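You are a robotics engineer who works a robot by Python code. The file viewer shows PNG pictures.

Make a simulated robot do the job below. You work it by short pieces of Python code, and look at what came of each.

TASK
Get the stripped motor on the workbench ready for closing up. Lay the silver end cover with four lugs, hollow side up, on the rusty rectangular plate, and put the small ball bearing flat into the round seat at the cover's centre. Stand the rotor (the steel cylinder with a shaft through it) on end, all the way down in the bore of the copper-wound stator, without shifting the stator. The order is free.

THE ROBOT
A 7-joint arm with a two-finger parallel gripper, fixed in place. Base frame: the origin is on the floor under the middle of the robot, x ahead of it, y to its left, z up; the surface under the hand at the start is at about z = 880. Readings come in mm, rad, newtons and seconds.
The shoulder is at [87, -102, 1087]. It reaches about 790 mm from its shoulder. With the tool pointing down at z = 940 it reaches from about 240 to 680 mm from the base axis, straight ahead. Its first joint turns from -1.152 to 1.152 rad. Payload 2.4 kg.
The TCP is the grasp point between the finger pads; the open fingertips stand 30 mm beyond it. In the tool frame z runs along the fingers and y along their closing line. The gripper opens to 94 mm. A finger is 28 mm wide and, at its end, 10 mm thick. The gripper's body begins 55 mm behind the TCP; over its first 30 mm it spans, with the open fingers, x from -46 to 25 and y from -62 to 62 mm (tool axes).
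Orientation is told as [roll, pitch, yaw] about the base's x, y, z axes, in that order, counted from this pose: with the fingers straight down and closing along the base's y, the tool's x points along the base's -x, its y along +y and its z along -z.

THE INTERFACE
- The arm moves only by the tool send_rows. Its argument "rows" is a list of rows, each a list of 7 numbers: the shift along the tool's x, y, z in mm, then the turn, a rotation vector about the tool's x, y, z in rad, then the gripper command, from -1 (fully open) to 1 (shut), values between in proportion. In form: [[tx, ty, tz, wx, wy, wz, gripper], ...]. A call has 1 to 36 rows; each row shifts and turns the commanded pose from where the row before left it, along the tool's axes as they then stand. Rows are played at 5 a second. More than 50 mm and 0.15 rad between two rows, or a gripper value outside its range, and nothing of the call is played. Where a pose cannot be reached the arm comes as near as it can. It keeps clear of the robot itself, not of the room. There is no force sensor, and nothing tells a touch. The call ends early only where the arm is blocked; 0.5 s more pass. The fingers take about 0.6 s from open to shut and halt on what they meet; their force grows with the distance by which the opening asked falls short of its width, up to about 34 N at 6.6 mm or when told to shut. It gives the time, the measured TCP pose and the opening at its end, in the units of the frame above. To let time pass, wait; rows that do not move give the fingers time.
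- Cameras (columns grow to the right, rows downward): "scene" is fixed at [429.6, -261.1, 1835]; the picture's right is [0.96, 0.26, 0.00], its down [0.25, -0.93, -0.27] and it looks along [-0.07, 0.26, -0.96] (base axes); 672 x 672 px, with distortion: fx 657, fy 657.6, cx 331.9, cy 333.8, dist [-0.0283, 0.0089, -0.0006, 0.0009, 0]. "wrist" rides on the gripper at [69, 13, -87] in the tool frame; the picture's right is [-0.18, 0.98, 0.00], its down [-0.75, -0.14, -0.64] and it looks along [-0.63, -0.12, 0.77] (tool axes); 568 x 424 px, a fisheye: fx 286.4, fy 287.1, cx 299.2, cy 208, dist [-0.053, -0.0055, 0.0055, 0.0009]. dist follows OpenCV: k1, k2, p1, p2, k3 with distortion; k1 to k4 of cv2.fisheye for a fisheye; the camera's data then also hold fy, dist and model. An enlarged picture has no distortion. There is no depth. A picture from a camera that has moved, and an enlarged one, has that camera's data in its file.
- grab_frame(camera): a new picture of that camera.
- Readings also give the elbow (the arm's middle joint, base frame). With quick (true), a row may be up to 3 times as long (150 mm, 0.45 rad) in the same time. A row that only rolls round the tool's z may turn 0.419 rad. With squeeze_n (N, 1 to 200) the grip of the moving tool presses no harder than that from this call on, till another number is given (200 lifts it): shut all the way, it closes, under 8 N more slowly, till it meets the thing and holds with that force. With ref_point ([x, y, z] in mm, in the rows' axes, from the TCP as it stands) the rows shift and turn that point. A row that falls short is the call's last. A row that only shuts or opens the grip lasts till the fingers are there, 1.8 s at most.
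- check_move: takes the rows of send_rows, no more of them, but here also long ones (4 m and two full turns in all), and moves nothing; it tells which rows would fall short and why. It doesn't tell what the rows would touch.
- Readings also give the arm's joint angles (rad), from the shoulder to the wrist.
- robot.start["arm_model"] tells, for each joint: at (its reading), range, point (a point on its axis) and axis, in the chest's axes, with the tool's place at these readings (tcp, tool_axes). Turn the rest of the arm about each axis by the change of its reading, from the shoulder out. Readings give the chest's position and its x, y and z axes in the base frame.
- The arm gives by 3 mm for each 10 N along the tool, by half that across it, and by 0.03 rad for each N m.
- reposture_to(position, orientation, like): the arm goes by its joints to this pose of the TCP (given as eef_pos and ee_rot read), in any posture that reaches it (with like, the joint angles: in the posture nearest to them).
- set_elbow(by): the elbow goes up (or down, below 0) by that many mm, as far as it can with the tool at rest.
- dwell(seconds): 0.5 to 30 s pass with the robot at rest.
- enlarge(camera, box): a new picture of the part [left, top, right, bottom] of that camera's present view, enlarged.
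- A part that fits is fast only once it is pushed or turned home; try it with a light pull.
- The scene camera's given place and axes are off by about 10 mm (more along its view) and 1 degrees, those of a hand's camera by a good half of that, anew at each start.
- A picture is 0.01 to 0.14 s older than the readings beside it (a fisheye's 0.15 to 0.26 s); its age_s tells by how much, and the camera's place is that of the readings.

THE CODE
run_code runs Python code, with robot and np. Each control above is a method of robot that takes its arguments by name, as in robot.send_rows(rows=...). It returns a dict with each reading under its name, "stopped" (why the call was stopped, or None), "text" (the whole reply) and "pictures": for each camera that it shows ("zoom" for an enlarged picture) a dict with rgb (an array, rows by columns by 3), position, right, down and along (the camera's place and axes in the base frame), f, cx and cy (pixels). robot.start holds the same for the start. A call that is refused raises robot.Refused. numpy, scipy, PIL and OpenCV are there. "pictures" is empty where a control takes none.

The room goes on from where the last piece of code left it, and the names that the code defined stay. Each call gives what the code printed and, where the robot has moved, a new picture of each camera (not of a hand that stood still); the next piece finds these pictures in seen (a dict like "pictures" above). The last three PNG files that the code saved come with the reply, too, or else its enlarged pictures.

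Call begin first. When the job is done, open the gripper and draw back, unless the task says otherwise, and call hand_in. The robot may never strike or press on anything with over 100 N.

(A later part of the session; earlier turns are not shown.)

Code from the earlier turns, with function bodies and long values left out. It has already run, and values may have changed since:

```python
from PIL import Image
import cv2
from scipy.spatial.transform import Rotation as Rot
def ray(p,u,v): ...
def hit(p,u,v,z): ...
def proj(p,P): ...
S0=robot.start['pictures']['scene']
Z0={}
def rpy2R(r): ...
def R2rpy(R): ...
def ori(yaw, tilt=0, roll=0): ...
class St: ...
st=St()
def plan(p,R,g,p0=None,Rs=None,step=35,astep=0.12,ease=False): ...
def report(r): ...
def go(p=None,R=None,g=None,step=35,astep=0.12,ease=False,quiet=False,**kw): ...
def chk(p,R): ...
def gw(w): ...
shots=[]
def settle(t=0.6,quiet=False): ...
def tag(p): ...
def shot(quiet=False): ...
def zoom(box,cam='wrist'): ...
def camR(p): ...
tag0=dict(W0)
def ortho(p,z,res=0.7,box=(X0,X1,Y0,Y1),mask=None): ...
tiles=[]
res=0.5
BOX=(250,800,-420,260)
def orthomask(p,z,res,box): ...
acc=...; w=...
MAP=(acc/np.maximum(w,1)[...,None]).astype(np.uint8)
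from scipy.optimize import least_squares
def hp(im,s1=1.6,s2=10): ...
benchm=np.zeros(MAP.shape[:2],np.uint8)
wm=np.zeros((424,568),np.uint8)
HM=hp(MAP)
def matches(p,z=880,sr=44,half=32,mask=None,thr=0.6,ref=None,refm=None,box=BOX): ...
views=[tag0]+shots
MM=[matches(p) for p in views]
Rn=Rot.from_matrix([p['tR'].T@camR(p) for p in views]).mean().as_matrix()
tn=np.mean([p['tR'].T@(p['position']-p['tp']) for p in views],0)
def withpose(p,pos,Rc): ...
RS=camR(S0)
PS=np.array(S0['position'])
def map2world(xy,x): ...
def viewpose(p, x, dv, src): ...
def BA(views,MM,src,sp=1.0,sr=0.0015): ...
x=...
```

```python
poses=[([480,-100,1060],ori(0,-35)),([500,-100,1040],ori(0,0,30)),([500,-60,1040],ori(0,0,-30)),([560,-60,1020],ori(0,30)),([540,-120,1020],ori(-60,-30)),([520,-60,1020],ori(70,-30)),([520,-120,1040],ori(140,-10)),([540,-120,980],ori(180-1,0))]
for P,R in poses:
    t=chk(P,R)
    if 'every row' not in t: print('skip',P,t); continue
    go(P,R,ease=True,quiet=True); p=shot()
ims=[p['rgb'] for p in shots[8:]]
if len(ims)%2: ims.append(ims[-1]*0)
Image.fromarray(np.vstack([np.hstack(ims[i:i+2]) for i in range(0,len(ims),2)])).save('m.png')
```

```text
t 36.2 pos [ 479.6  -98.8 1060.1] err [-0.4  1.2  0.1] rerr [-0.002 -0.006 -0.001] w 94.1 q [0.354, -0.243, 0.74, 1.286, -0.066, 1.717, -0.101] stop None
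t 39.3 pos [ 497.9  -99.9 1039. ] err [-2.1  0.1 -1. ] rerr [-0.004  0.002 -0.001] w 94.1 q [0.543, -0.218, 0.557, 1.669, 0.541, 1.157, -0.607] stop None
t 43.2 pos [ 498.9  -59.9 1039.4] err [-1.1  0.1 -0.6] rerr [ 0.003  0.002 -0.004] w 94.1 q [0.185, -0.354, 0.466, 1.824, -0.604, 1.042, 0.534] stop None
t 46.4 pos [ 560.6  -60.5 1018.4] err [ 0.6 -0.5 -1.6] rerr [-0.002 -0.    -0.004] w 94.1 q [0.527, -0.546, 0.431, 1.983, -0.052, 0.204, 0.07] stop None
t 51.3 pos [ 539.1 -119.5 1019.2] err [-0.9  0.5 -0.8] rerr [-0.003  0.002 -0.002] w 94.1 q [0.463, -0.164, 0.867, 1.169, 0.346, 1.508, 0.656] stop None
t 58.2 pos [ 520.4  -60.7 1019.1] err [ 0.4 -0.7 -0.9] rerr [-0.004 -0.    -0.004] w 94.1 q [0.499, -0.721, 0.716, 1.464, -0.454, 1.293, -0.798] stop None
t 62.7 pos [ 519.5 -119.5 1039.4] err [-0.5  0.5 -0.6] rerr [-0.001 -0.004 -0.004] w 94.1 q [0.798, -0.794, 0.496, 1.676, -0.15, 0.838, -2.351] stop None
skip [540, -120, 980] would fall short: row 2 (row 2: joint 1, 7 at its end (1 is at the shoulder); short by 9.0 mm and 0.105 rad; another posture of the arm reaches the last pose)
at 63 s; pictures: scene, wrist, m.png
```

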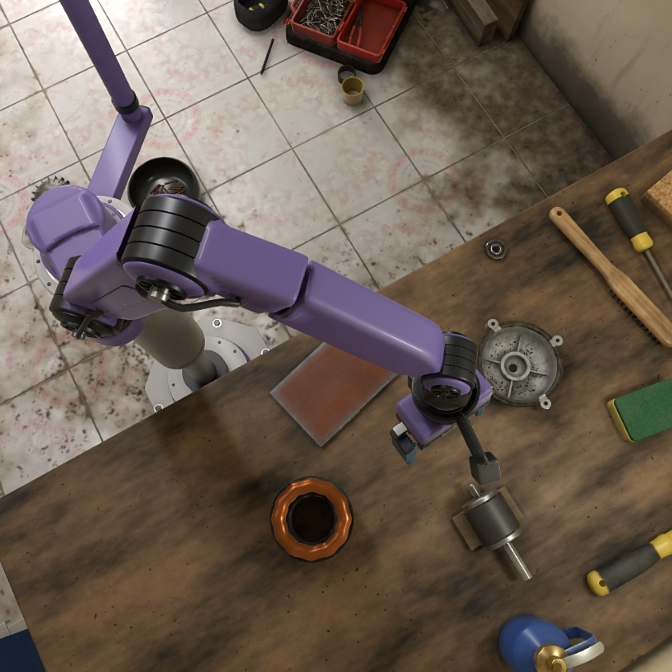

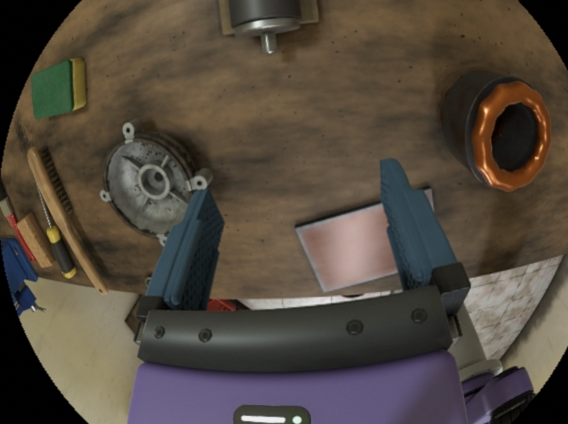

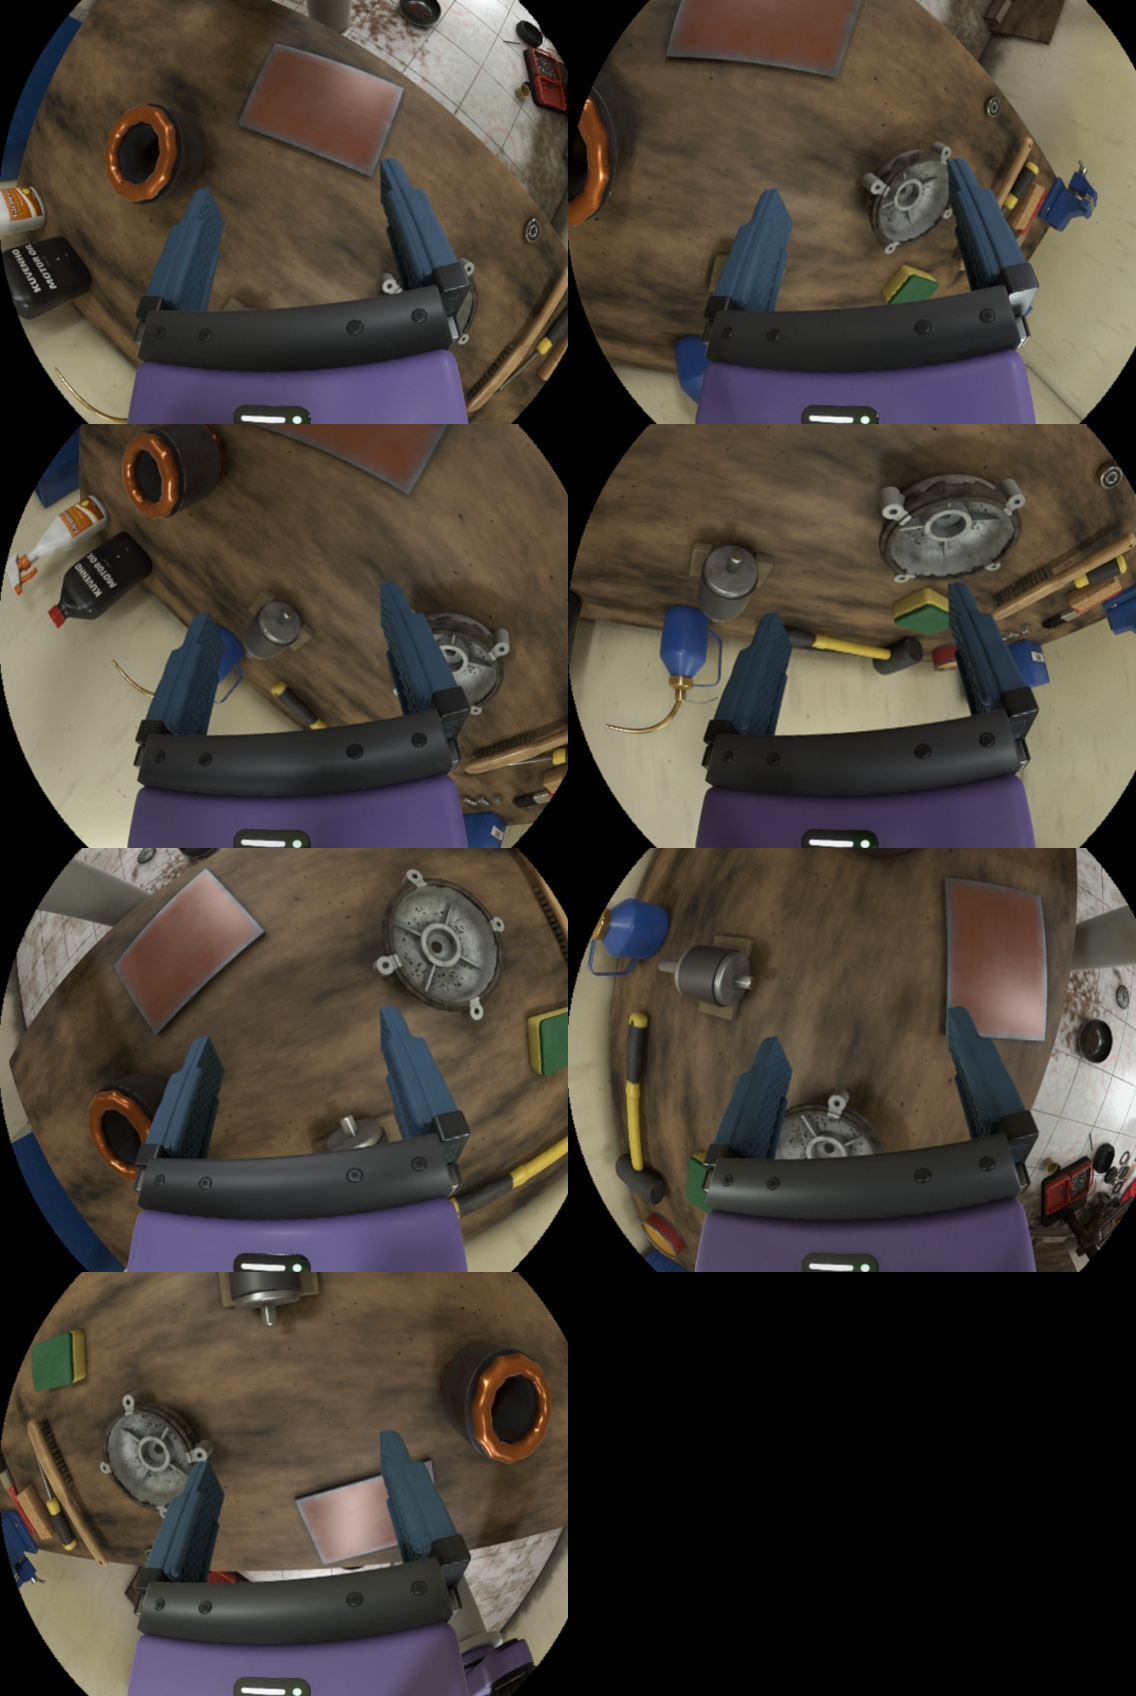

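```python
def tomapframe(q,x):
    # express a world camera in the nominal-scene (map) frame, approx
    Rr=Rot.from_rotvec(x[3:6]).as_matrix(); o=PS+x[:3]
    sc=(PS[2]-880)/(o[2]-x[12])
    c=np.array([[520,-80.]]); cw=map2world(c,x)[0]
    pos=np.r_[c[0],880]+Rr.T@(q['position']-cw)*sc
    return withpose(q,pos,Rr.T@camR(q))
views=[tag0]+shots
x1=x.copy()
MM=[matches(tomapframe(withpose(p,*viewpose(p,x1,np.zeros(6),1)),x1),sr=16,thr=0.7) for p in views]
for m in MM: print(len(m),np.median(m[:,4:],0),m[:,5:].std(0))
for src in (1,0):
    x,c,sd=BA(views,MM,src,0.8,0.001)
    print(src,c,'\nscene',x[:3],x[3:6]*1000,'\nmount',x[6:9],x[9:12]*1000,'z',x[12],'\nsd',sd[:13])
    print(x[13:].reshape(-1,6)*[1,1,1,1000,1000,1000])
    if src==1: xs1=x.copy()
xs0=x.copy()
```

```text
284 [ 0.896  0.388 -0.452] [0.571 0.427]
324 [ 0.932 -1.178 -0.164] [1.091 0.675]
354 [ 0.945 -0.118  0.934] [0.49  0.939]
288 [ 0.946  0.143 -0.842] [0.697 0.866]
180 [ 0.957  0.81  -0.392] [0.467 0.518]
212 [ 0.97   0.546 -0.891] [0.215 0.518]
219 [ 0.96  -0.245  0.542] [0.378 0.196]
321 [ 0.962 -0.099 -0.179] [0.364 0.548]
216 [ 0.953 -0.974 -1.045] [0.543 0.688]
239 [ 0.951  0.912 -1.898] [0.557 0.712]
308 [ 0.962 -0.305 -1.317] [0.45  0.366]
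340 [ 0.937 -0.895  1.511] [0.502 0.694]
251 [ 0.951 -2.09   1.406] [1.274 1.456]
197 [ 0.965 -0.299 -2.463] [0.749 0.601]
217 [0.966 0.934 2.049] [0.185 0.248]
279 [ 0.967 -0.128  0.512] [0.422 0.306]
1 226.08218252567852 
scene [-2.512  1.435 -1.537] [-3.846  5.538 -1.218] 
mount [ 24.769   7.674 -11.599] [ 0.645 -3.994  6.061] z 879.7601888754921 
sd [0.803 0.852 1.94  0.001 0.001 0.001 0.329 0.276 0.671 0.    0.    0.001
 0.733]
[[ 0.2    0.231 -0.099  0.911 -0.491 -0.572]
 [-0.033  0.168 -1.01   0.527  0.159  1.648]
 [-0.474  0.717  0.922  0.358 -0.204  1.29 ]
 [ 0.117  0.244  0.588 -0.687 -0.305  0.523]
 [ 1.288  0.052 -0.086 -0.3    0.769  0.12 ]
 [ 0.393 -0.613  0.284 -0.259 -0.342 -1.707]
 [-0.123  0.25  -0.104  1.376  0.364 -0.32 ]
 [-0.723  0.143 -0.109 -0.076  0.263 -0.105]
 [-0.434 -0.648  0.103 -0.273  0.575  0.702]
 [-0.235 -0.981  0.295 -1.102  0.866 -0.227]
 [ 0.183 -0.053 -0.216  2.207 -0.508 -0.627]
 [-0.562  0.184  0.535  1.178  1.481 -0.937]
 [ 0.75   0.716 -0.792 -0.595  0.629  0.314]
 [-0.553 -0.962 -0.478 -0.43   1.031  0.49 ]
 [ 0.293  0.579 -0.096  0.503 -0.631 -0.062]
 [-0.079 -0.032  0.268  0.754 -0.972 -0.497]]
0 235.1521517325124 
scene [-2.539  1.403 -3.714] [-3.811  5.541 -1.948] 
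mount [ 24.511   7.632 -11.378] [ 0.371 -4.035  6.086] z 880.3001175425956 
sd [0.801 0.85  1.94  0.001 0.001 0.001 0.329 0.276 0.671 0.    0.    0.001
 0.733]
[[-0.574  0.524 -1.411 -0.391 -0.11   0.171]
 [-1.209  0.208  0.063 -0.689  0.054 -0.163]
 [ 0.146 -0.185  0.429 -0.502  0.055 -0.5  ]
 [ 0.713 -1.423  1.013  0.008 -0.32  -0.036]
 [-0.308  0.793  0.02  -0.885  0.557 -1.09 ]
 [ 0.363  0.148 -0.448  0.583  0.423 -1.404]
 [ 1.281 -0.054  0.377  0.522 -0.034 -0.034]
 [-1.194 -0.595  0.139 -0.701  0.301  0.57 ]
 [ 0.558  0.697  0.326  0.112  0.073 -1.4  ]
 [-0.19  -0.333 -0.173 -0.382  0.515  1.795]
 [ 1.214 -0.093 -0.228  1.687 -1.227  0.767]
 [ 0.583 -0.631 -0.23   0.581  1.605 -0.002]
 [-1.314  0.069  0.638  1.867 -0.193  1.166]
 [ 0.708  0.49   0.037  1.342  0.026  0.078]
 [-0.658  0.865 -0.014  0.807 -0.046 -0.228]
 [-0.112 -0.485 -0.526  1.512 -0.918  0.604]]
at 63 s; pictures: none, as the robot has not moved
```

```python
x=(xs0+xs1)/2; XC=x[:13].copy(); ZB=XC[12]
tc=tn+XC[6:9]; Rc=Rot.from_rotvec(XC[9:12]).as_matrix()@Rn
print(tc,ZB)
def fixscene(p): return withpose(p,PS+XC[:3],Rot.from_rotvec(XC[3:6]).as_matrix()@RS)
acc=None
for t in tiles:
    im,m,_=orthomask(fixscene(t),ZB,res,BOX)
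    if acc is None: acc=np.zeros(im.shape);w=np.zeros(m.shape)
    acc+=im*(m[...,None]>0); w+=m>0
MAPW=(acc/np.maximum(w,1)[...,None]).astype(np.uint8); HW=hp(MAPW)
sh=map2world(np.array([[520,-80.]]),XC)[0,:2]-[520,-80]; print(sh)
benchw=cv2.warpAffine(benchm,np.array([[1,0,sh[0]/res],[0,1,-sh[1]/res]]),benchm.shape[::-1],flags=cv2.INTER_NEAREST)
def toolprior(p):
    tR1=camR(p)@Rn.T; tp1=p['position']-tR1@tn
    return (tp1+p['tp'])/2, Rot.from_matrix([tR1,p['tR']]).mean().as_matrix()
def camfrom(p,tp,tR):
    q=withpose(p,tp+tR@tc,tR@Rc); q['tp']=tp;q['tR']=tR; q['raw']=p; return q
def loc(p,mask=None,verbose=True):
    tp,tR=toolprior(p); q=camfrom(p,tp,tR)
    m=matches(q,ZB,sr=10,thr=0.8,ref=HW,refm=benchw,mask=mask)
    if len(m)<8:
        print('few matches',len(m)); return q
    Pw=np.c_[m[:,:2],np.full(len(m),ZB)]
    def f(d):
        q=camfrom(p,tp+d[:3],Rot.from_rotvec(d[3:]).as_matrix()@tR)
        e=(proj(q,Pw)-m[:,2:4])/0.5; e=e/np.sqrt(np.sqrt(1+(e**2).sum(1,keepdims=True)))
        return np.r_[e.ravel(),d[:3]/0.7,d[3:]/0.001]
    s=least_squares(f,np.zeros(6),x_scale=[1,1,1,.002,.002,.002]); d=s.x
    q=camfrom(p,tp+d[:3],Rot.from_rotvec(d[3:]).as_matrix()@tR)
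    if verbose: print('loc n',len(m),'d',d*[1,1,1,1e3,1e3,1e3],'rms',np.sqrt(np.mean(s.fun[:-6]**2))*.5,'tcp',q['tp'])
    return q
def zq(q,box):
    z=zoom(box); z2=withpose(z,q['position'],camR(q)); z2['tp']=q['tp'];z2['tR']=q['tR']; return z2
V=[loc(p) for p in views]
def toolcam(p): return withpose(p,tc,Rc)
def mark(p,pts,col=(0,255,0),im=None,r=2):
    im=p['rgb'].copy() if im is None else im
    for u,v in proj(p,pts):
        if abs(u)<5000 and abs(v)<5000: cv2.circle(im,(int(round(u*16)),int(round(v*16))),int(r*16),col,-1,cv2.LINE_AA,4)
    return im
zl=toolcam(zoom([130,165,270,305])); zr=toolcam(zoom([340,140,490,290]))
def fpts(w): return np.array([[xx,s*w/2,zz] for s in(-1,1) for xx in(-14,0,14) for zz in(30,15,0,-15,-30)])
Image.fromarray(np.hstack([mark(zl,fpts(94)),mark(zr,fpts(94))])).save('m.png')
```

```text
[ 93.856  20.653 -97.821] 880.0301532090439
[-7.877 -3.088]
loc n 247 d [-0.189  0.458 -0.66   0.156 -0.105 -0.242] rms 0.10603569984186605 tcp [ 264.34  -205.12  1122.929]
loc n 312 d [-0.601  0.189 -0.463  0.022  0.189  0.717] rms 0.10600307825971747 tcp [ 401.318 -151.545 1078.834]
loc n 350 d [-0.205  0.224  0.661  0.057 -0.202  0.48 ] rms 0.0980883864854533 tcp [ 470.039 -129.876 1058.933]
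loc n 273 d [ 0.404 -0.565  0.787 -0.435 -0.342  0.253] rms 0.1123889311628063 tcp [ 469.757 -129.825 1059.034]
loc n 167 d [ 0.539  0.472 -0.015 -0.618  0.865 -0.733] rms 0.12116365585350104 tcp [ 449.655 -199.543 1059.618]
loc n 220 d [ 0.365 -0.17  -0.045  0.103  0.06  -1.596] rms 0.1409508673739444 tcp [ 499.128  -80.82  1039.803]
loc n 226 d [ 0.585  0.078  0.09   1.086  0.147 -0.152] rms 0.121031267967426 tcp [ 500.129  -40.499 1039.053]
loc n 303 d [-1.033 -0.258  0.063 -0.259  0.242  0.238] rms 0.0897452338868567 tcp [520.117 -99.941 999.114]
loc n 208 d [ 0.024  0.013  0.203 -0.078  0.132 -0.275] rms 0.08482447951295001 tcp [ 559.387 -149.761 1039.092]
loc n 222 d [-0.235 -0.634  0.058 -0.742  0.549  0.851] rms 0.11002134803181265 tcp [ 479.419  -98.858 1059.926]
loc n 312 d [ 0.628 -0.117 -0.18   2.096 -0.999  0.113] rms 0.11421758993199504 tcp [ 499.079  -99.78  1038.793]
loc n 338 d [ 0.032 -0.142  0.127  0.675  1.565 -0.584] rms 0.10725452361772968 tcp [ 499.555  -60.107 1039.109]
loc n 249 d [-0.314  0.375 -0.056  0.641  0.282  0.898] rms 0.10471200044825384 tcp [ 559.315  -60.149 1019.001]
loc n 187 d [ 0.127 -0.219 -0.234  0.46   0.65   0.284] rms 0.09792369683286492 tcp [ 540.042 -118.868 1019.128]
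loc n 220 d [-0.054  0.801 -0.026  0.54  -0.037 -0.548] rms 0.10767181595996497 tcp [ 519.952  -59.437 1019.114]
loc n 280 d [-0.067 -0.278 -0.087  1.207 -0.903  0.054] rms 0.08093456387271646 tcp [ 519.513 -119.814 1038.891]
at 63 s; pictures: m.png
```

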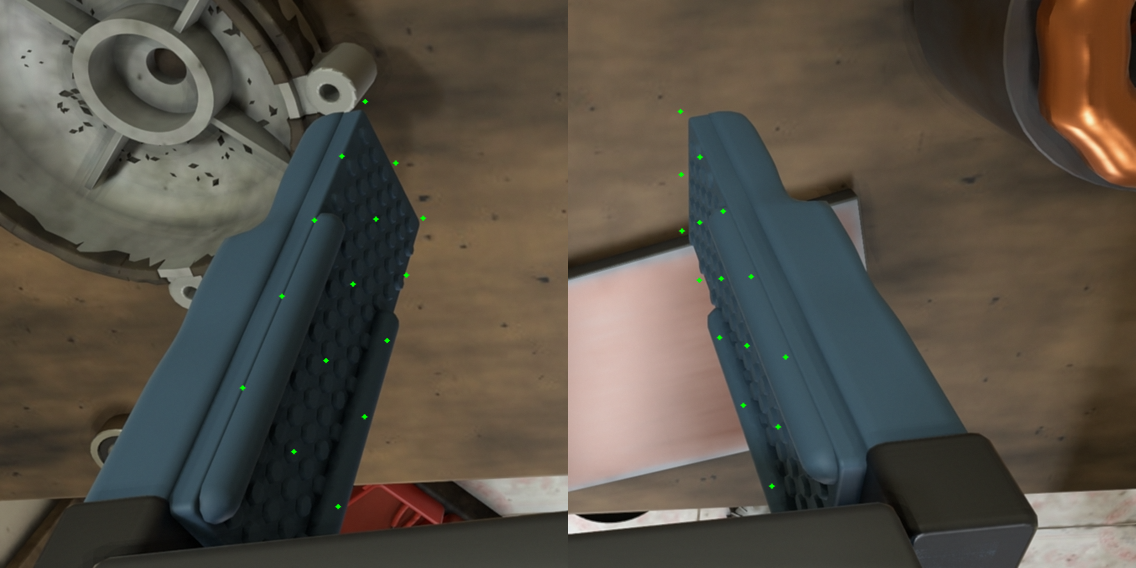

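```python
def lookzoom(q,P,rad,):
    # zoom on a sphere around P
    p=q['raw']; d=np.array(P)-q['position']; d/=np.linalg.norm(d)
    a=np.cross(d,q['down']);a/=np.linalg.norm(a); b=np.cross(d,a)
    uv=proj(q,[np.array(P)+rad*(np.cos(t)*a+np.sin(t)*b) for t in np.linspace(0,6.28,16)])
    c=(uv.max(0)+uv.min(0))/2; h=(uv.max(0)-uv.min(0)).max()/2
    box=[max(0,c[0]-h),max(0,c[1]-h),min(568,c[0]+h),min(424,c[1]+h)]
    return zq(q,box)
def look(P=None,R=None,**kw):
    if P is not None or R is not None: go(P,R,ease=True,quiet=True,**kw)
    p=shot(True); return loc(p)
def save(ims,name='m.png',cols=2):
    ims=[i['rgb'] if isinstance(i,dict) else i for i in ims]
    H=max(i.shape[0] for i in ims);W=max(i.shape[1] for i in ims)
    ims=[np.pad(i,((0,H-i.shape[0]),(0,W-i.shape[1]),(0,0))) for i in ims]
    cols=min(cols,len(ims))
    while len(ims)%cols: ims.append(ims[0]*0)
    Image.fromarray(np.vstack([np.hstack(ims[i:i+cols]) for i in range(0,len(ims),cols)])).save(name)
CV=[]
C0=[620,12,900]
for P,R in [([600,-30,1000],ori(60,0)),([600,10,1000],ori(0,0)),([560,0,950],ori(0,35))]:
    t=chk(P,R); print(t)
    q=look(P,R); CV.append(lookzoom(q,C0,85))
CV.append(fixscene(zoom([455,300,580,425],'scene')))
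save(CV[:3])
```

```text
every row is in reach
loc n 193 d [ 0.195 -0.225 -0.25   1.902 -0.706 -0.174] rms 0.14166965730999936 tcp [599.985 -30.153 998.684]
every row is in reach
loc n 245 d [-0.009 -0.235  0.241 -0.191  0.648 -0.092] rms 0.09768336340887301 tcp [599.375  10.56  998.616]
every row is in reach
loc n 154 d [-0.315 -1.188 -0.991  0.172 -0.476 -1.334] rms 0.13174516731390357 tcp [559.667   0.831 948.792]
at 74 s; pictures: scene, wrist, m.png
```

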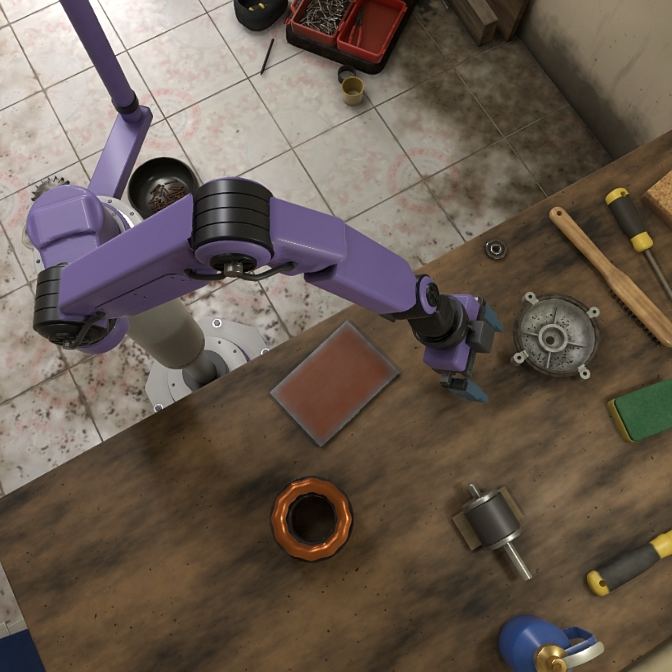

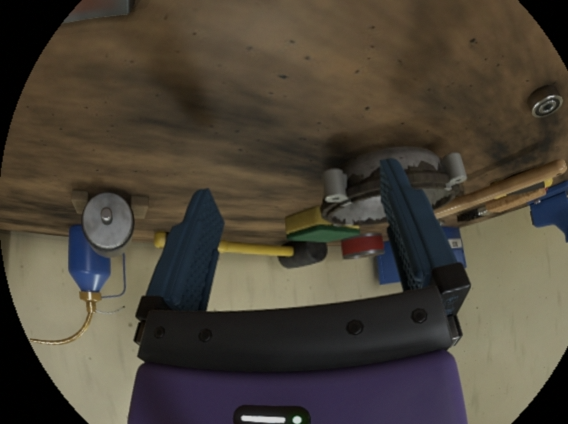

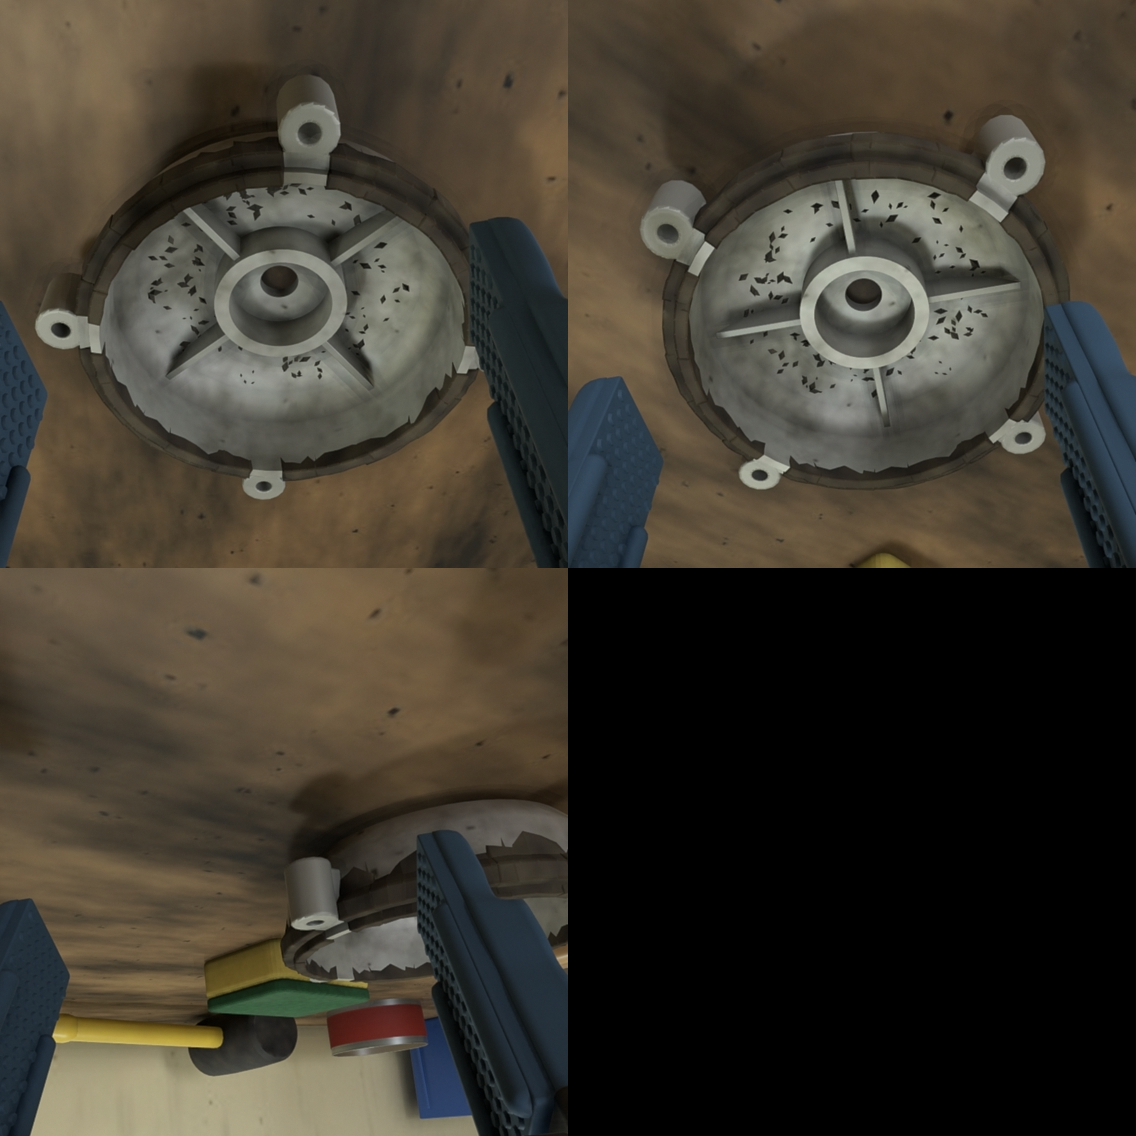

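```python
go([540,0,1000],ori(0,20),ease=True)
def tri(obs):
    A=np.zeros((3,3));b=np.zeros(3);rs=[]
    for p,u,v in obs:
        o,d=ray(p,u,v); M=np.eye(3)-np.outer(d,d); A+=M;b+=M@o; rs.append((M,o))
    P=np.linalg.solve(A,b); return P,[round(float(np.linalg.norm(M@(P-o))),2) for M,o in rs]
a,b=CV[0],CV[1]
print('lug --',tri([(a,310,131),(b,667-568,232)]))
print('lug +-',tri([(a,61,330),(b,759-568,475)]))
print('lug ++',tri([(a,263,486),(b,1023-568,437)]))
print('hole',tri([(a,279,281),(b,863-568,294)]))
def edgepts(p,C,r,pol=0,n=72,sw=2.0,axes=None,angs=None,minc=4):
    g=cv2.GaussianBlur(p['rgb'].astype(np.float32),(0,0),0.8); out=[]
    e1,e2=(np.array([1.,0,0]),np.array([0,1.,0])) if axes is None else axes
    for t in (np.linspace(0,2*np.pi,n,endpoint=False) if angs is None else angs):
        d=np.cos(t)*e1+np.sin(t)*e2; ss=np.linspace(-sw,sw,41)
        uv=proj(p,np.array(C)+(r+ss)[:,None]*d).astype(np.float32)
        if uv.min()<2 or uv[:,0].max()>g.shape[1]-3 or uv[:,1].max()>g.shape[0]-3: continue
        I=cv2.remap(g,uv[None,:,0],uv[None,:,1],cv2.INTER_LINEAR)[0]
        dI=(I[4:]-I[:-4]); sc=np.linalg.norm(dI,axis=1) if pol==0 else pol*dI.mean(1)
        k=sc.argmax()
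        if sc[k]<minc or k in(0,len(sc)-1): continue
        dk=0.5*(sc[k-1]-sc[k+1])/(sc[k-1]-2*sc[k]+sc[k+1]-1e-9)
        out.append(uv[k+2]+dk*(uv[k+3]-uv[k+1])/2)
    return np.array(out).reshape(-1,2)
def hits(p,uv,z):
    return np.array([hit(p,u,v,z) for u,v in uv]).reshape(-1,3)
def fitcircle(ps,C,r,pol=0,sws=(3,1.5,0.8),fixz=False,fixr=False,angs=None,show=None):
    x=np.r_[C,r].astype(float)
    for sw in sws:
        E=[edgepts(p,x[:3],x[3],pol,sw=sw,angs=None if angs is None else angs[i]) for i,p in enumerate(ps)]
        RR=[np.array([ray(p,u,v)[1] for u,v in e]).reshape(-1,3) for p,e in zip(ps,E)]
        def f(y):
            o=[]
            for p,D in zip(ps,RR):
                H=p['position']+D*((y[2]-p['position'][2])/D[:,2])[:,None]
                o.append(np.hypot(H[:,0]-y[0],H[:,1]-y[1])-y[3])
            return np.concatenate(o+[[(y[2]-C[2])*(100 if fixz else 0),(y[3]-r)*(100 if fixr else 0)]])
        s=least_squares(f,x,loss='cauchy',f_scale=sw/6); x=s.x
    print('circle',x,'n',[len(e) for e in E],'mad',np.median(np.abs(s.fun)).round(3))
    return x
def circ(x,n=48): return np.array([[x[0]+x[3]*np.cos(t),x[1]+x[3]*np.sin(t),x[2]] for t in np.linspace(0,2*np.pi,n,endpoint=False)])
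print('boss',tri([(a,281,302),(b,864-568,312)]))
```

```text
t 76.0 pos [539.4   0.1 998.6] err [-0.6  0.1 -1.4] rerr [-0.002  0.    -0.004] w 94.1 q [0.48, -0.656, 0.48, 1.922, -0.157, 0.401, 0.314] stop None
lug -- (array([575.075, -32.284, 918.311]), [0.29, 0.29])
lug +- (array([669.832, -32.203, 919.241]), [0.25, 0.25])
lug ++ (array([670.467,  62.744, 918.535]), [0.05, 0.05])
hole (array([622.731,  15.227, 885.777]), [0.15, 0.15])
boss (array([622.474,  15.291, 898.146]), [0.25, 0.25])
at 76 s; pictures: scene, wrist
```

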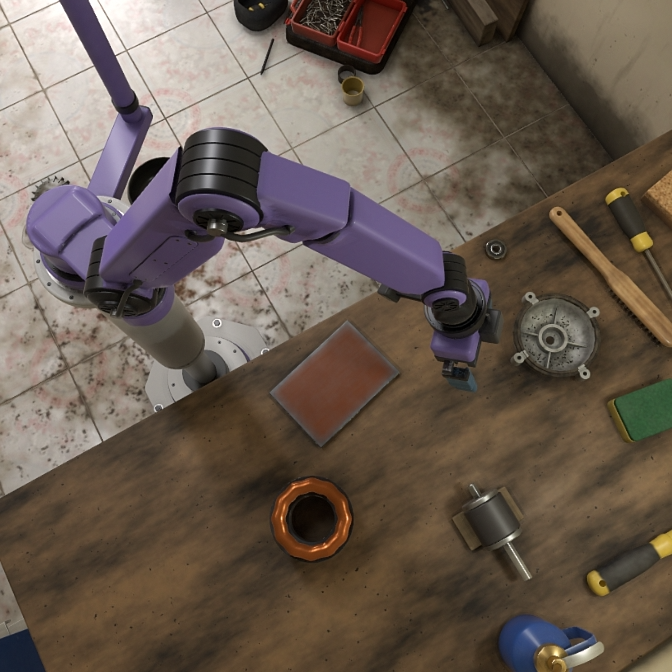

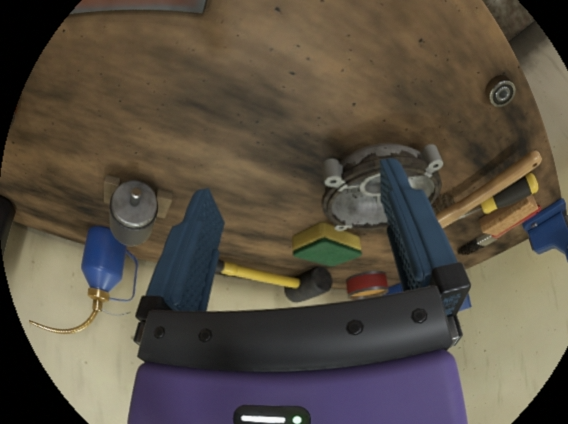

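```python
ab=CV[:2]
bi=fitcircle(ab,[622.5,15.3,898.1],16.5,pol=1,sws=(2,1,0.6))
bo=fitcircle(ab,[622.5,15.3,898.1],21.3,pol=-1,sws=(2,1,0.6))
ho=fitcircle(ab,[622.7,15.2,885.8],6,pol=1,sws=(1.5,0.8))
ri=[622.6,15.25,919,55]; ro=[622.6,15.25,915,63]
save([mark(p,np.vstack([circ(bi),circ(bo),circ(ho,16),circ(ri),circ(ro),circ([*bi[:2],886,bi[3]]),circ([*bo[:2],885,bo[3]])]),r=1) for p in ab])
q=look([610,50,1010],ori(10,0)); c2=lookzoom(q,[672,68,900],85)
s2=fixscene(zoom([495,275,620,400],'scene'))
save([c2,s2],'n.png')
```

```text
circle [623.014  15.217 899.862  16.747] n [72, 72] mad 0.107
circle [622.926  15.231 899.864  21.533] n [62, 68] mad 0.135
circle [623.038  15.202 885.759   6.402] n [72, 72] mad 0.138
loc n 169 d [0.315 0.374 0.449 0.514 0.906 0.405] rms 0.11273484111907703 tcp [ 609.925   50.779 1008.893]
at 78 s; pictures: scene, wrist, m.png, n.png
```

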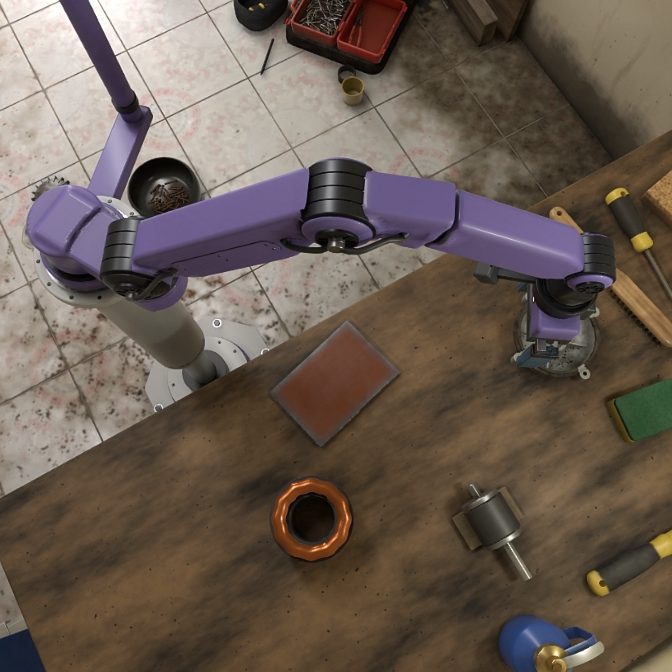

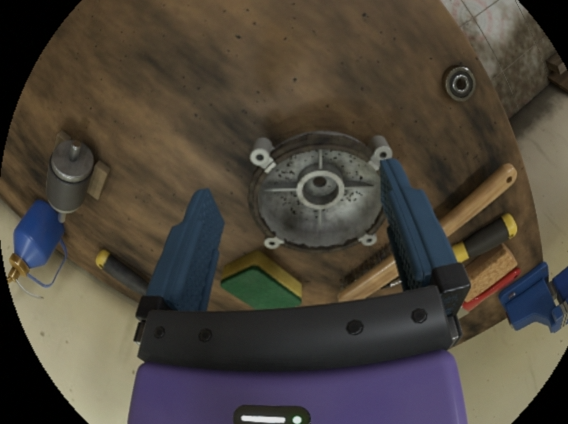

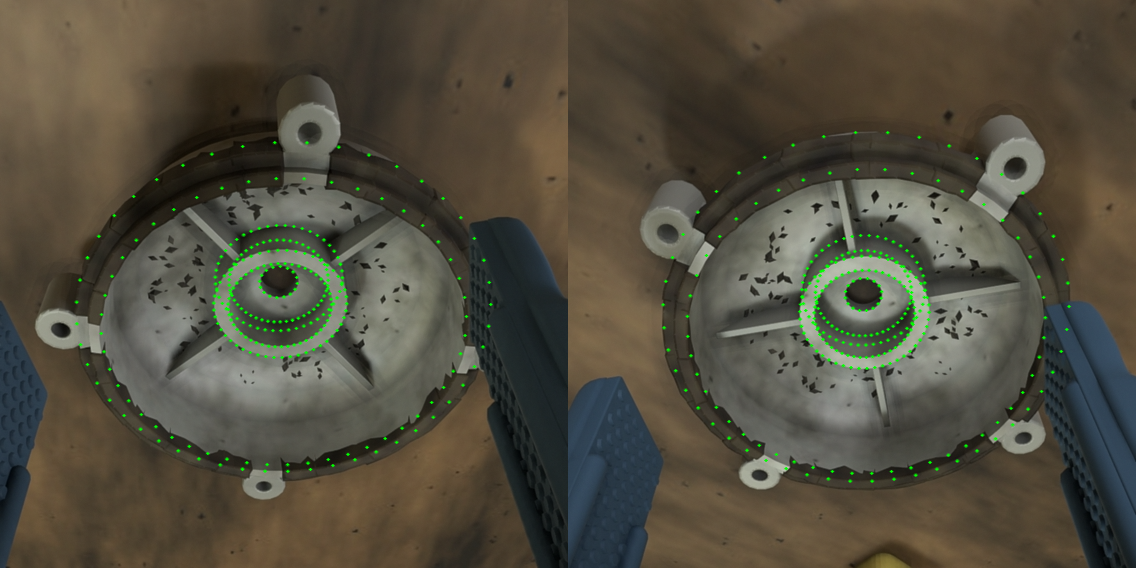

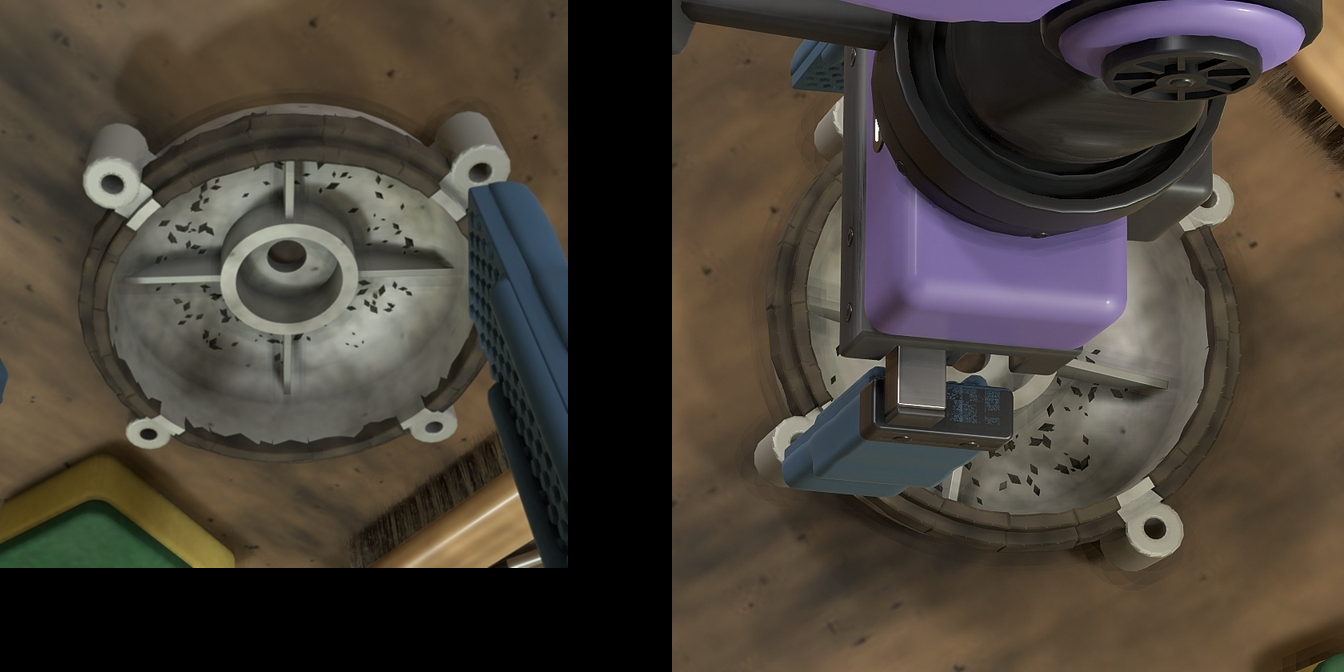

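```python
L=[hit(c2,u,v,918.7) for u,v in [(112,184),(481,173),(434,428),(149,435)]]
print(np.array(L)); cc=np.mean(L,0); print(cc,[np.degrees(np.arctan2(*(l-cc)[[1,0]])) for l in L])
bi2=fitcircle([c2],[*cc[:2],899.9],16.7,pol=1,sws=(2,1,0.6),fixz=True)
bo2=fitcircle([c2],[*cc[:2],899.9],21.5,pol=-1,sws=(2,1,0.6),fixz=True)
for yaw in (42,-48):
  for tl in (0,3,6):
    Rr=Rot.from_rotvec(np.radians(tl)*np.array([0.1,-1,0])).as_matrix()@ori(yaw)
    rows=plan([*bi2[:2],970],Rr,-1,step=100,astep=.4)+plan([*bi2[:2],917],Rr,-1,np.array([*bi2[:2],970]),Rr)
    print(yaw,tl,robot.check_move(rows=rows)['text'])
SF=fixscene(S0)
pz=fixscene(Z0['plate'])
pc=np.array([hit(pz,u,v,886) for u,v in [(393,47),(623,277),(273,614),(43,371)]]); print(pc,pc.mean(0),np.linalg.norm(pc-np.roll(pc,1,0),axis=1))
```

```text
[[621.903  22.909 918.7  ]
 [620.539 118.29  918.7  ]
 [715.886 119.729 918.7  ]
 [717.498  24.784 918.7  ]]
[668.956  71.428 918.7  ] [np.float64(-134.1214417249256), np.float64(135.9352421395314), np.float64(45.82529759091201), np.float64(-43.85806889913974)]
circle [668.47   71.218 899.9    16.771] n [70] mad 0.041
circle [668.471  71.201 899.9    21.527] n [60] mad 0.044
42 0 every row is in reach
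42 3 every row is in reach
42 6 every row is in reach
-48 0 every row is in reach
-48 3 every row is in reach
-48 6 every row is in reach
[[ 368.79    21.459  886.   ]
 [ 462.115  -35.145  886.   ]
 [ 380.407 -171.196  886.   ]
 [ 286.911 -115.196  886.   ]] [374.556 -75.02  886.   ] [159.307 109.149 158.702 108.984]
at 78 s; pictures: scene, wrist
```

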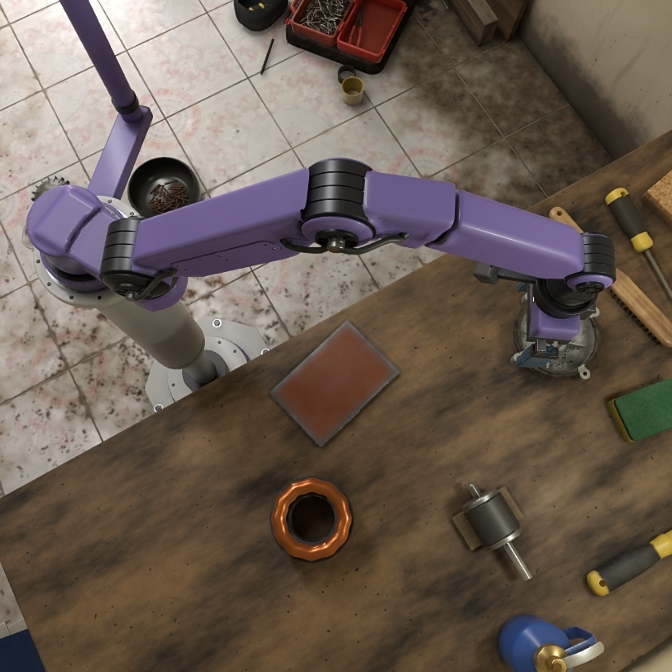

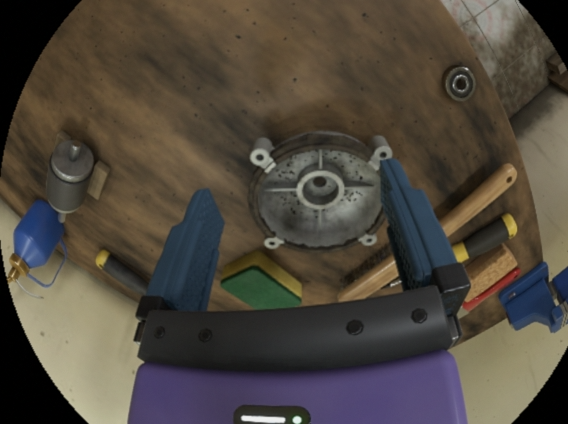

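```python
go([640,60,1000],ori(46),g=gw(56),ease=True)
q=look([668.5,71.2,968],ori(46)); report(st.last)
c3=lookzoom(q,[668.5,71.2,900],60)
b3=fitcircle([c3],[668.5,71.2,899.9],16.7,pol=1,sws=(2,1,0.6),fixz=True)
def fingerfoot(tp,tR,w,dz=0):
    pts=[]
    for s in(-1,1):
        for xx in np.linspace(-14,14,8):
            for yy in (w/2,w/2+10): pts.append(tp+tR@np.array([xx,s*yy,30+dz]))
    return np.array(pts)
save([mark(c3,np.vstack([circ(b3),fingerfoot(q['tp'],q['tR'],56,q['tp'][2]-919)]),r=1.5)])
```

```text
t 80.4 pos [640.2  59.7 998.6] err [ 0.2 -0.3 -1.4] rerr [-0.001 -0.002 -0.001] w 56.2 q [0.257, -0.44, 0.979, 0.93, -0.002, 1.232, -0.618] stop None
loc n 72 d [ 1.004  0.269 -0.269 -0.123 -0.296 -1.358] rms 0.13721506454580495 tcp [667.873  71.108 966.789]
t 82.1 pos [666.8  70.6 967.2] err [-1.7 -0.6 -0.8] rerr [ 0.    -0.001 -0.002] w 56.2 q [0.166, -0.339, 1.155, 0.695, -0.002, 1.29, -0.628] stop None
circle [668.18   71.05  899.9    16.748] n [69] mad 0.03
at 82 s; pictures: scene, wrist, m.png
```

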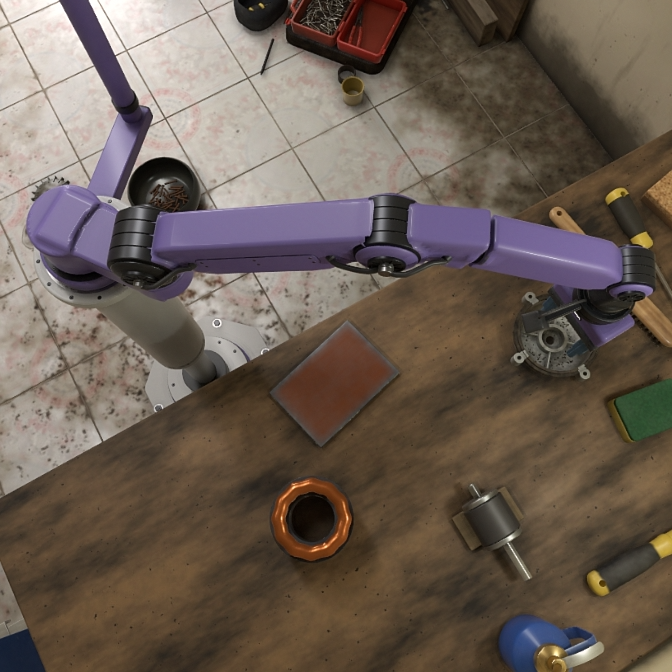

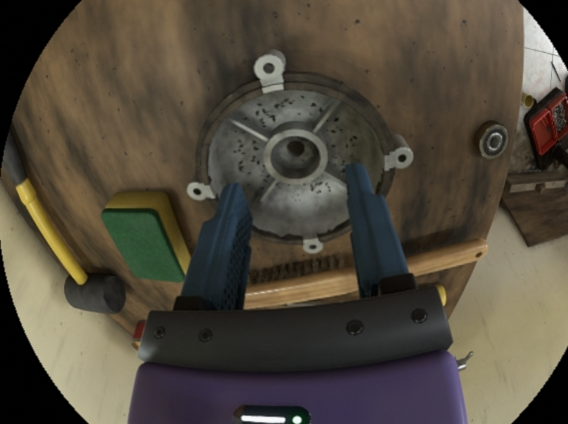

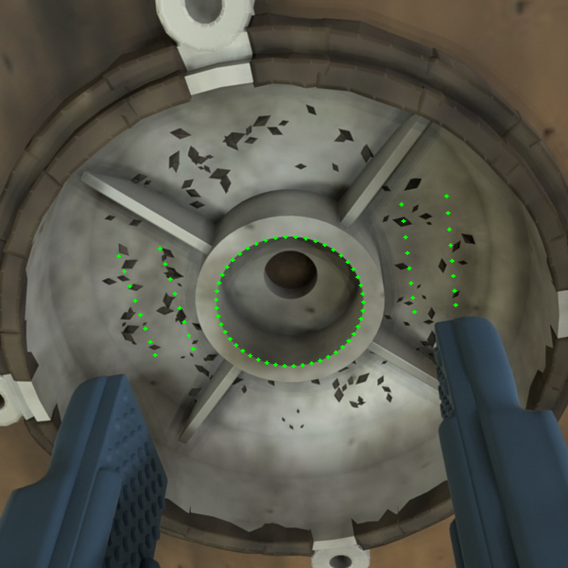

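```python
go([668.7,71.2,940],g=gw(51),step=10)
go([668.7,71.2,921],step=5)
q=look(); report(st.last)
c3=lookzoom(q,[668.5,71.2,900],50)
b3=fitcircle([c3],[668.3,71.1,899.9],16.7,pol=1,sws=(2,1,0.6),fixz=True)
save([mark(c3,np.vstack([circ(b3)]),r=1.5)])
```

```text
t 83.0 pos [668.7  71.1 938. ] err [ 0.  -0.1 -2. ] rerr [ 0.    -0.001 -0.002] w 51.5 q [0.164, -0.337, 1.203, 0.705, -0.002, 1.232, -0.628] stop None
t 84.2 pos [668.5  71.2 920. ] err [-0.2  0.  -1. ] rerr [ 0.    -0.001 -0.002] w 51.5 q [0.164, -0.337, 1.234, 0.71, -0.002, 1.196, -0.628] stop None
loc n 53 d [ 0.622 -0.248 -0.473  0.299  0.077 -1.384] rms 0.10865733249755316 tcp [668.722  71.166 919.545]
t 84.9 pos [668.5  71.2 920. ] err [-0.2  0.  -1. ] rerr [ 0.    -0.001 -0.002] w 51.5 q [0.164, -0.337, 1.234, 0.71, -0.002, 1.196, -0.628] stop None
circle [668.064  70.857 899.9    16.736] n [50] mad 0.023
at 85 s; pictures: scene, wrist, m.png
```

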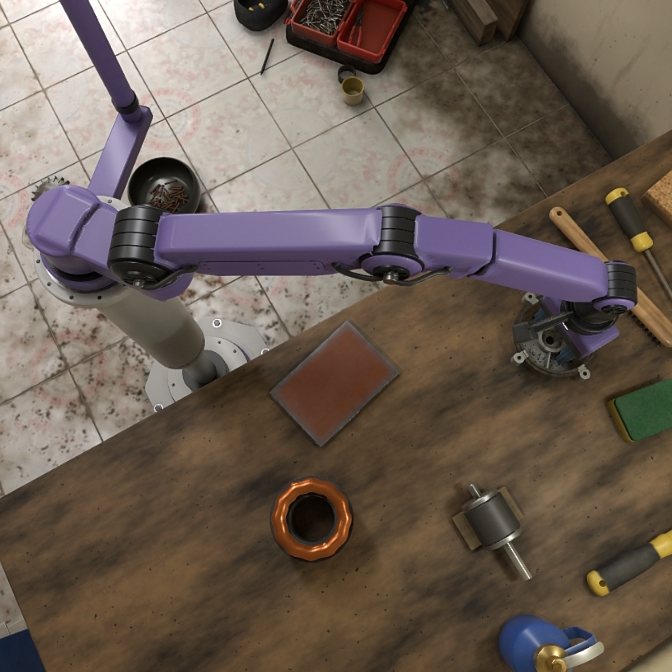

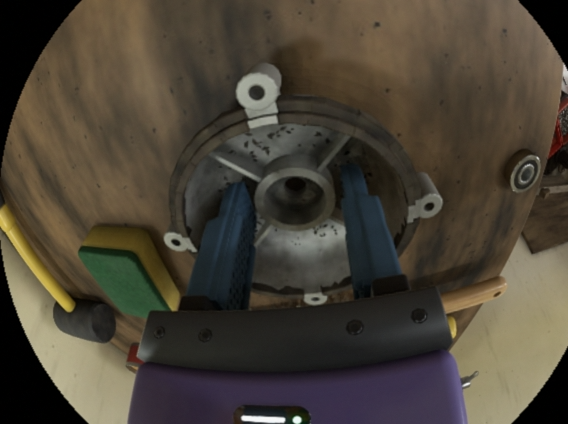

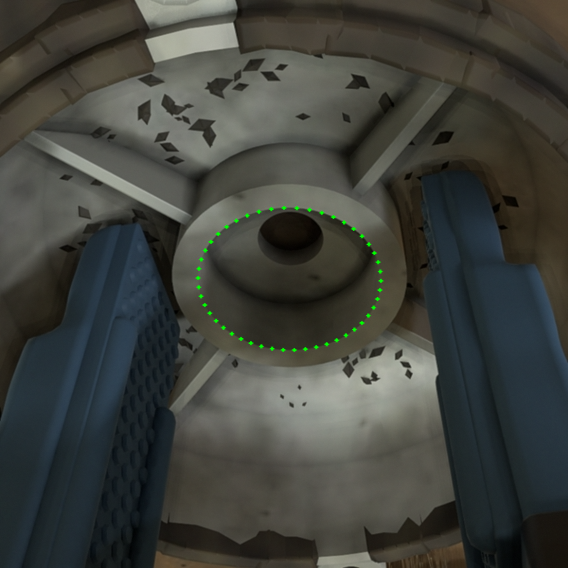

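```python
go([668.3,71.0,920.5],quiet=True)
go(g=1.0,squeeze_n=30); settle(0.8)
go([668.3,71.0,936],step=5)
q=look(); report(st.last)
c4=lookzoom(q,[668.5,71.2,915],85)
b4=fitcircle([c4],[668.3,71.1,915],16.74,pol=1,sws=(2,1,0.6),fixr=True)
print(q['tR'].T@(b4[:3]-q['tp']))
save([mark(c4,np.vstack([circ(b4)]),r=1)])
```

```text
t 86.2 pos [668.5  71.2 920.1] err [ 0.2  0.2 -0.4] rerr [ 0.    -0.001 -0.002] w 42.6 q [0.164, -0.337, 1.234, 0.71, -0.002, 1.196, -0.628] stop None
t 87.0 pos [668.5  71.2 920.1] err [ 0.2  0.2 -0.4] rerr [ 0.    -0.001 -0.002] w 42.6 q [0.164, -0.337, 1.234, 0.71, -0.002, 1.196, -0.628] stop None
t 88.2 pos [667.   72.7 936.5] err [-1.3  1.7  0.5] rerr [-0.001 -0.001 -0.003] w 42.6 q [0.162, -0.337, 1.201, 0.717, -0.002, 1.222, -0.627] stop None
loc n 58 d [ 0.603 -0.725 -0.519 -0.299 -0.446 -0.822] rms 0.11914970282018557 tcp [668.141  71.75  935.313]
t 88.9 pos [666.9  72.9 936.2] err [-1.4  1.9  0.2] rerr [ 0.     0.    -0.003] w 42.6 q [0.162, -0.337, 1.203, 0.716, -0.002, 1.222, -0.627] stop None
circle [667.531  71.562 915.452  16.74 ] n [29] mad 0.053
[ 0.559  0.33  19.86 ]
at 89 s; pictures: scene, wrist, m.png
```

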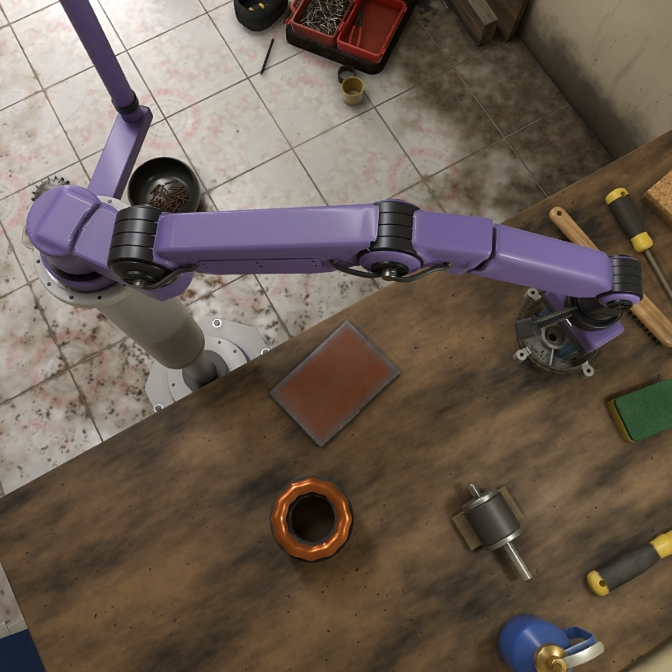

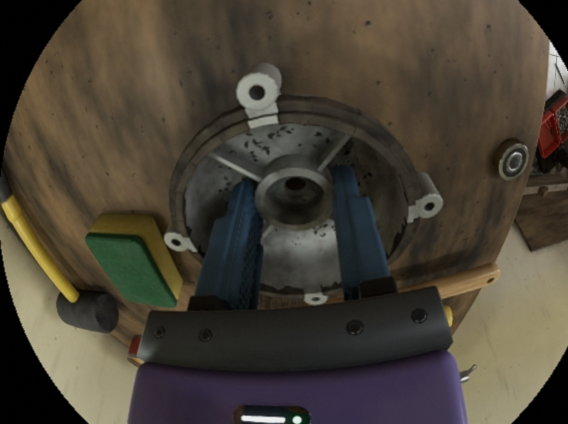

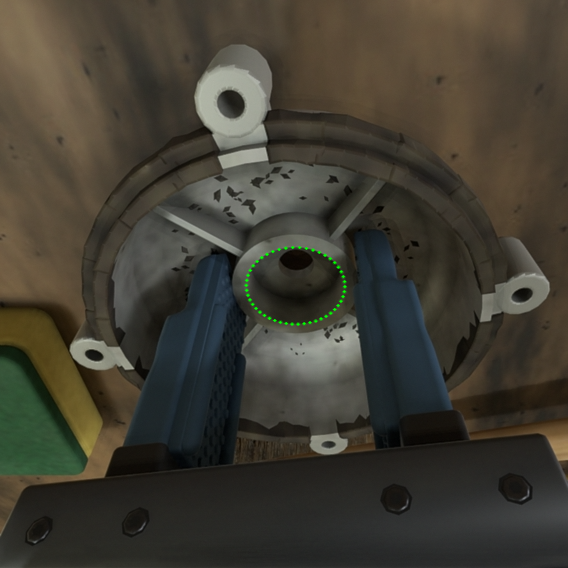

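```python
zw=withpose(Z0['w'],V[0]['position'],camR(V[0]))
print(tri([(zw,431,117),(pz,273,614)]))
go([660,68,975],step=12,ease=True,quiet=True)
q=look([374.6,-75,975],ori(14),step=25); report(st.last)
c5=lookzoom(q,[374.6,-75,886],105)
b5=fitcircle([c5],q['tp']+q['tR']@[0.56,0.33,19.86],16.74,pol=1,sws=(2,1,0.6),fixr=True)
print(q['tR'].T@(b5[:3]-q['tp']))
save([mark(c5,np.vstack([pc,circ(b5)]),r=1.5)])
```

```text
(array([ 380.571, -170.579,  888.209]), [0.82, 0.82])
loc n 36 d [ 0.168 -0.206  0.352 -0.191 -0.089  0.006] rms 0.11187396179859488 tcp [373.801 -74.374 972.707]
t 95.4 pos [373.3 -74.1 972.7] err [-1.3  0.9 -2.3] rerr [-0.002 -0.001 -0.001] w 42.6 q [0.682, -0.719, 0.302, 2.313, -0.002, 0.525, -0.202] stop None
circle [373.378 -74.256 952.541  16.74 ] n [63] mad 0.061
[ 0.397  0.253 20.164]
at 95 s; pictures: scene, wrist, m.png
```

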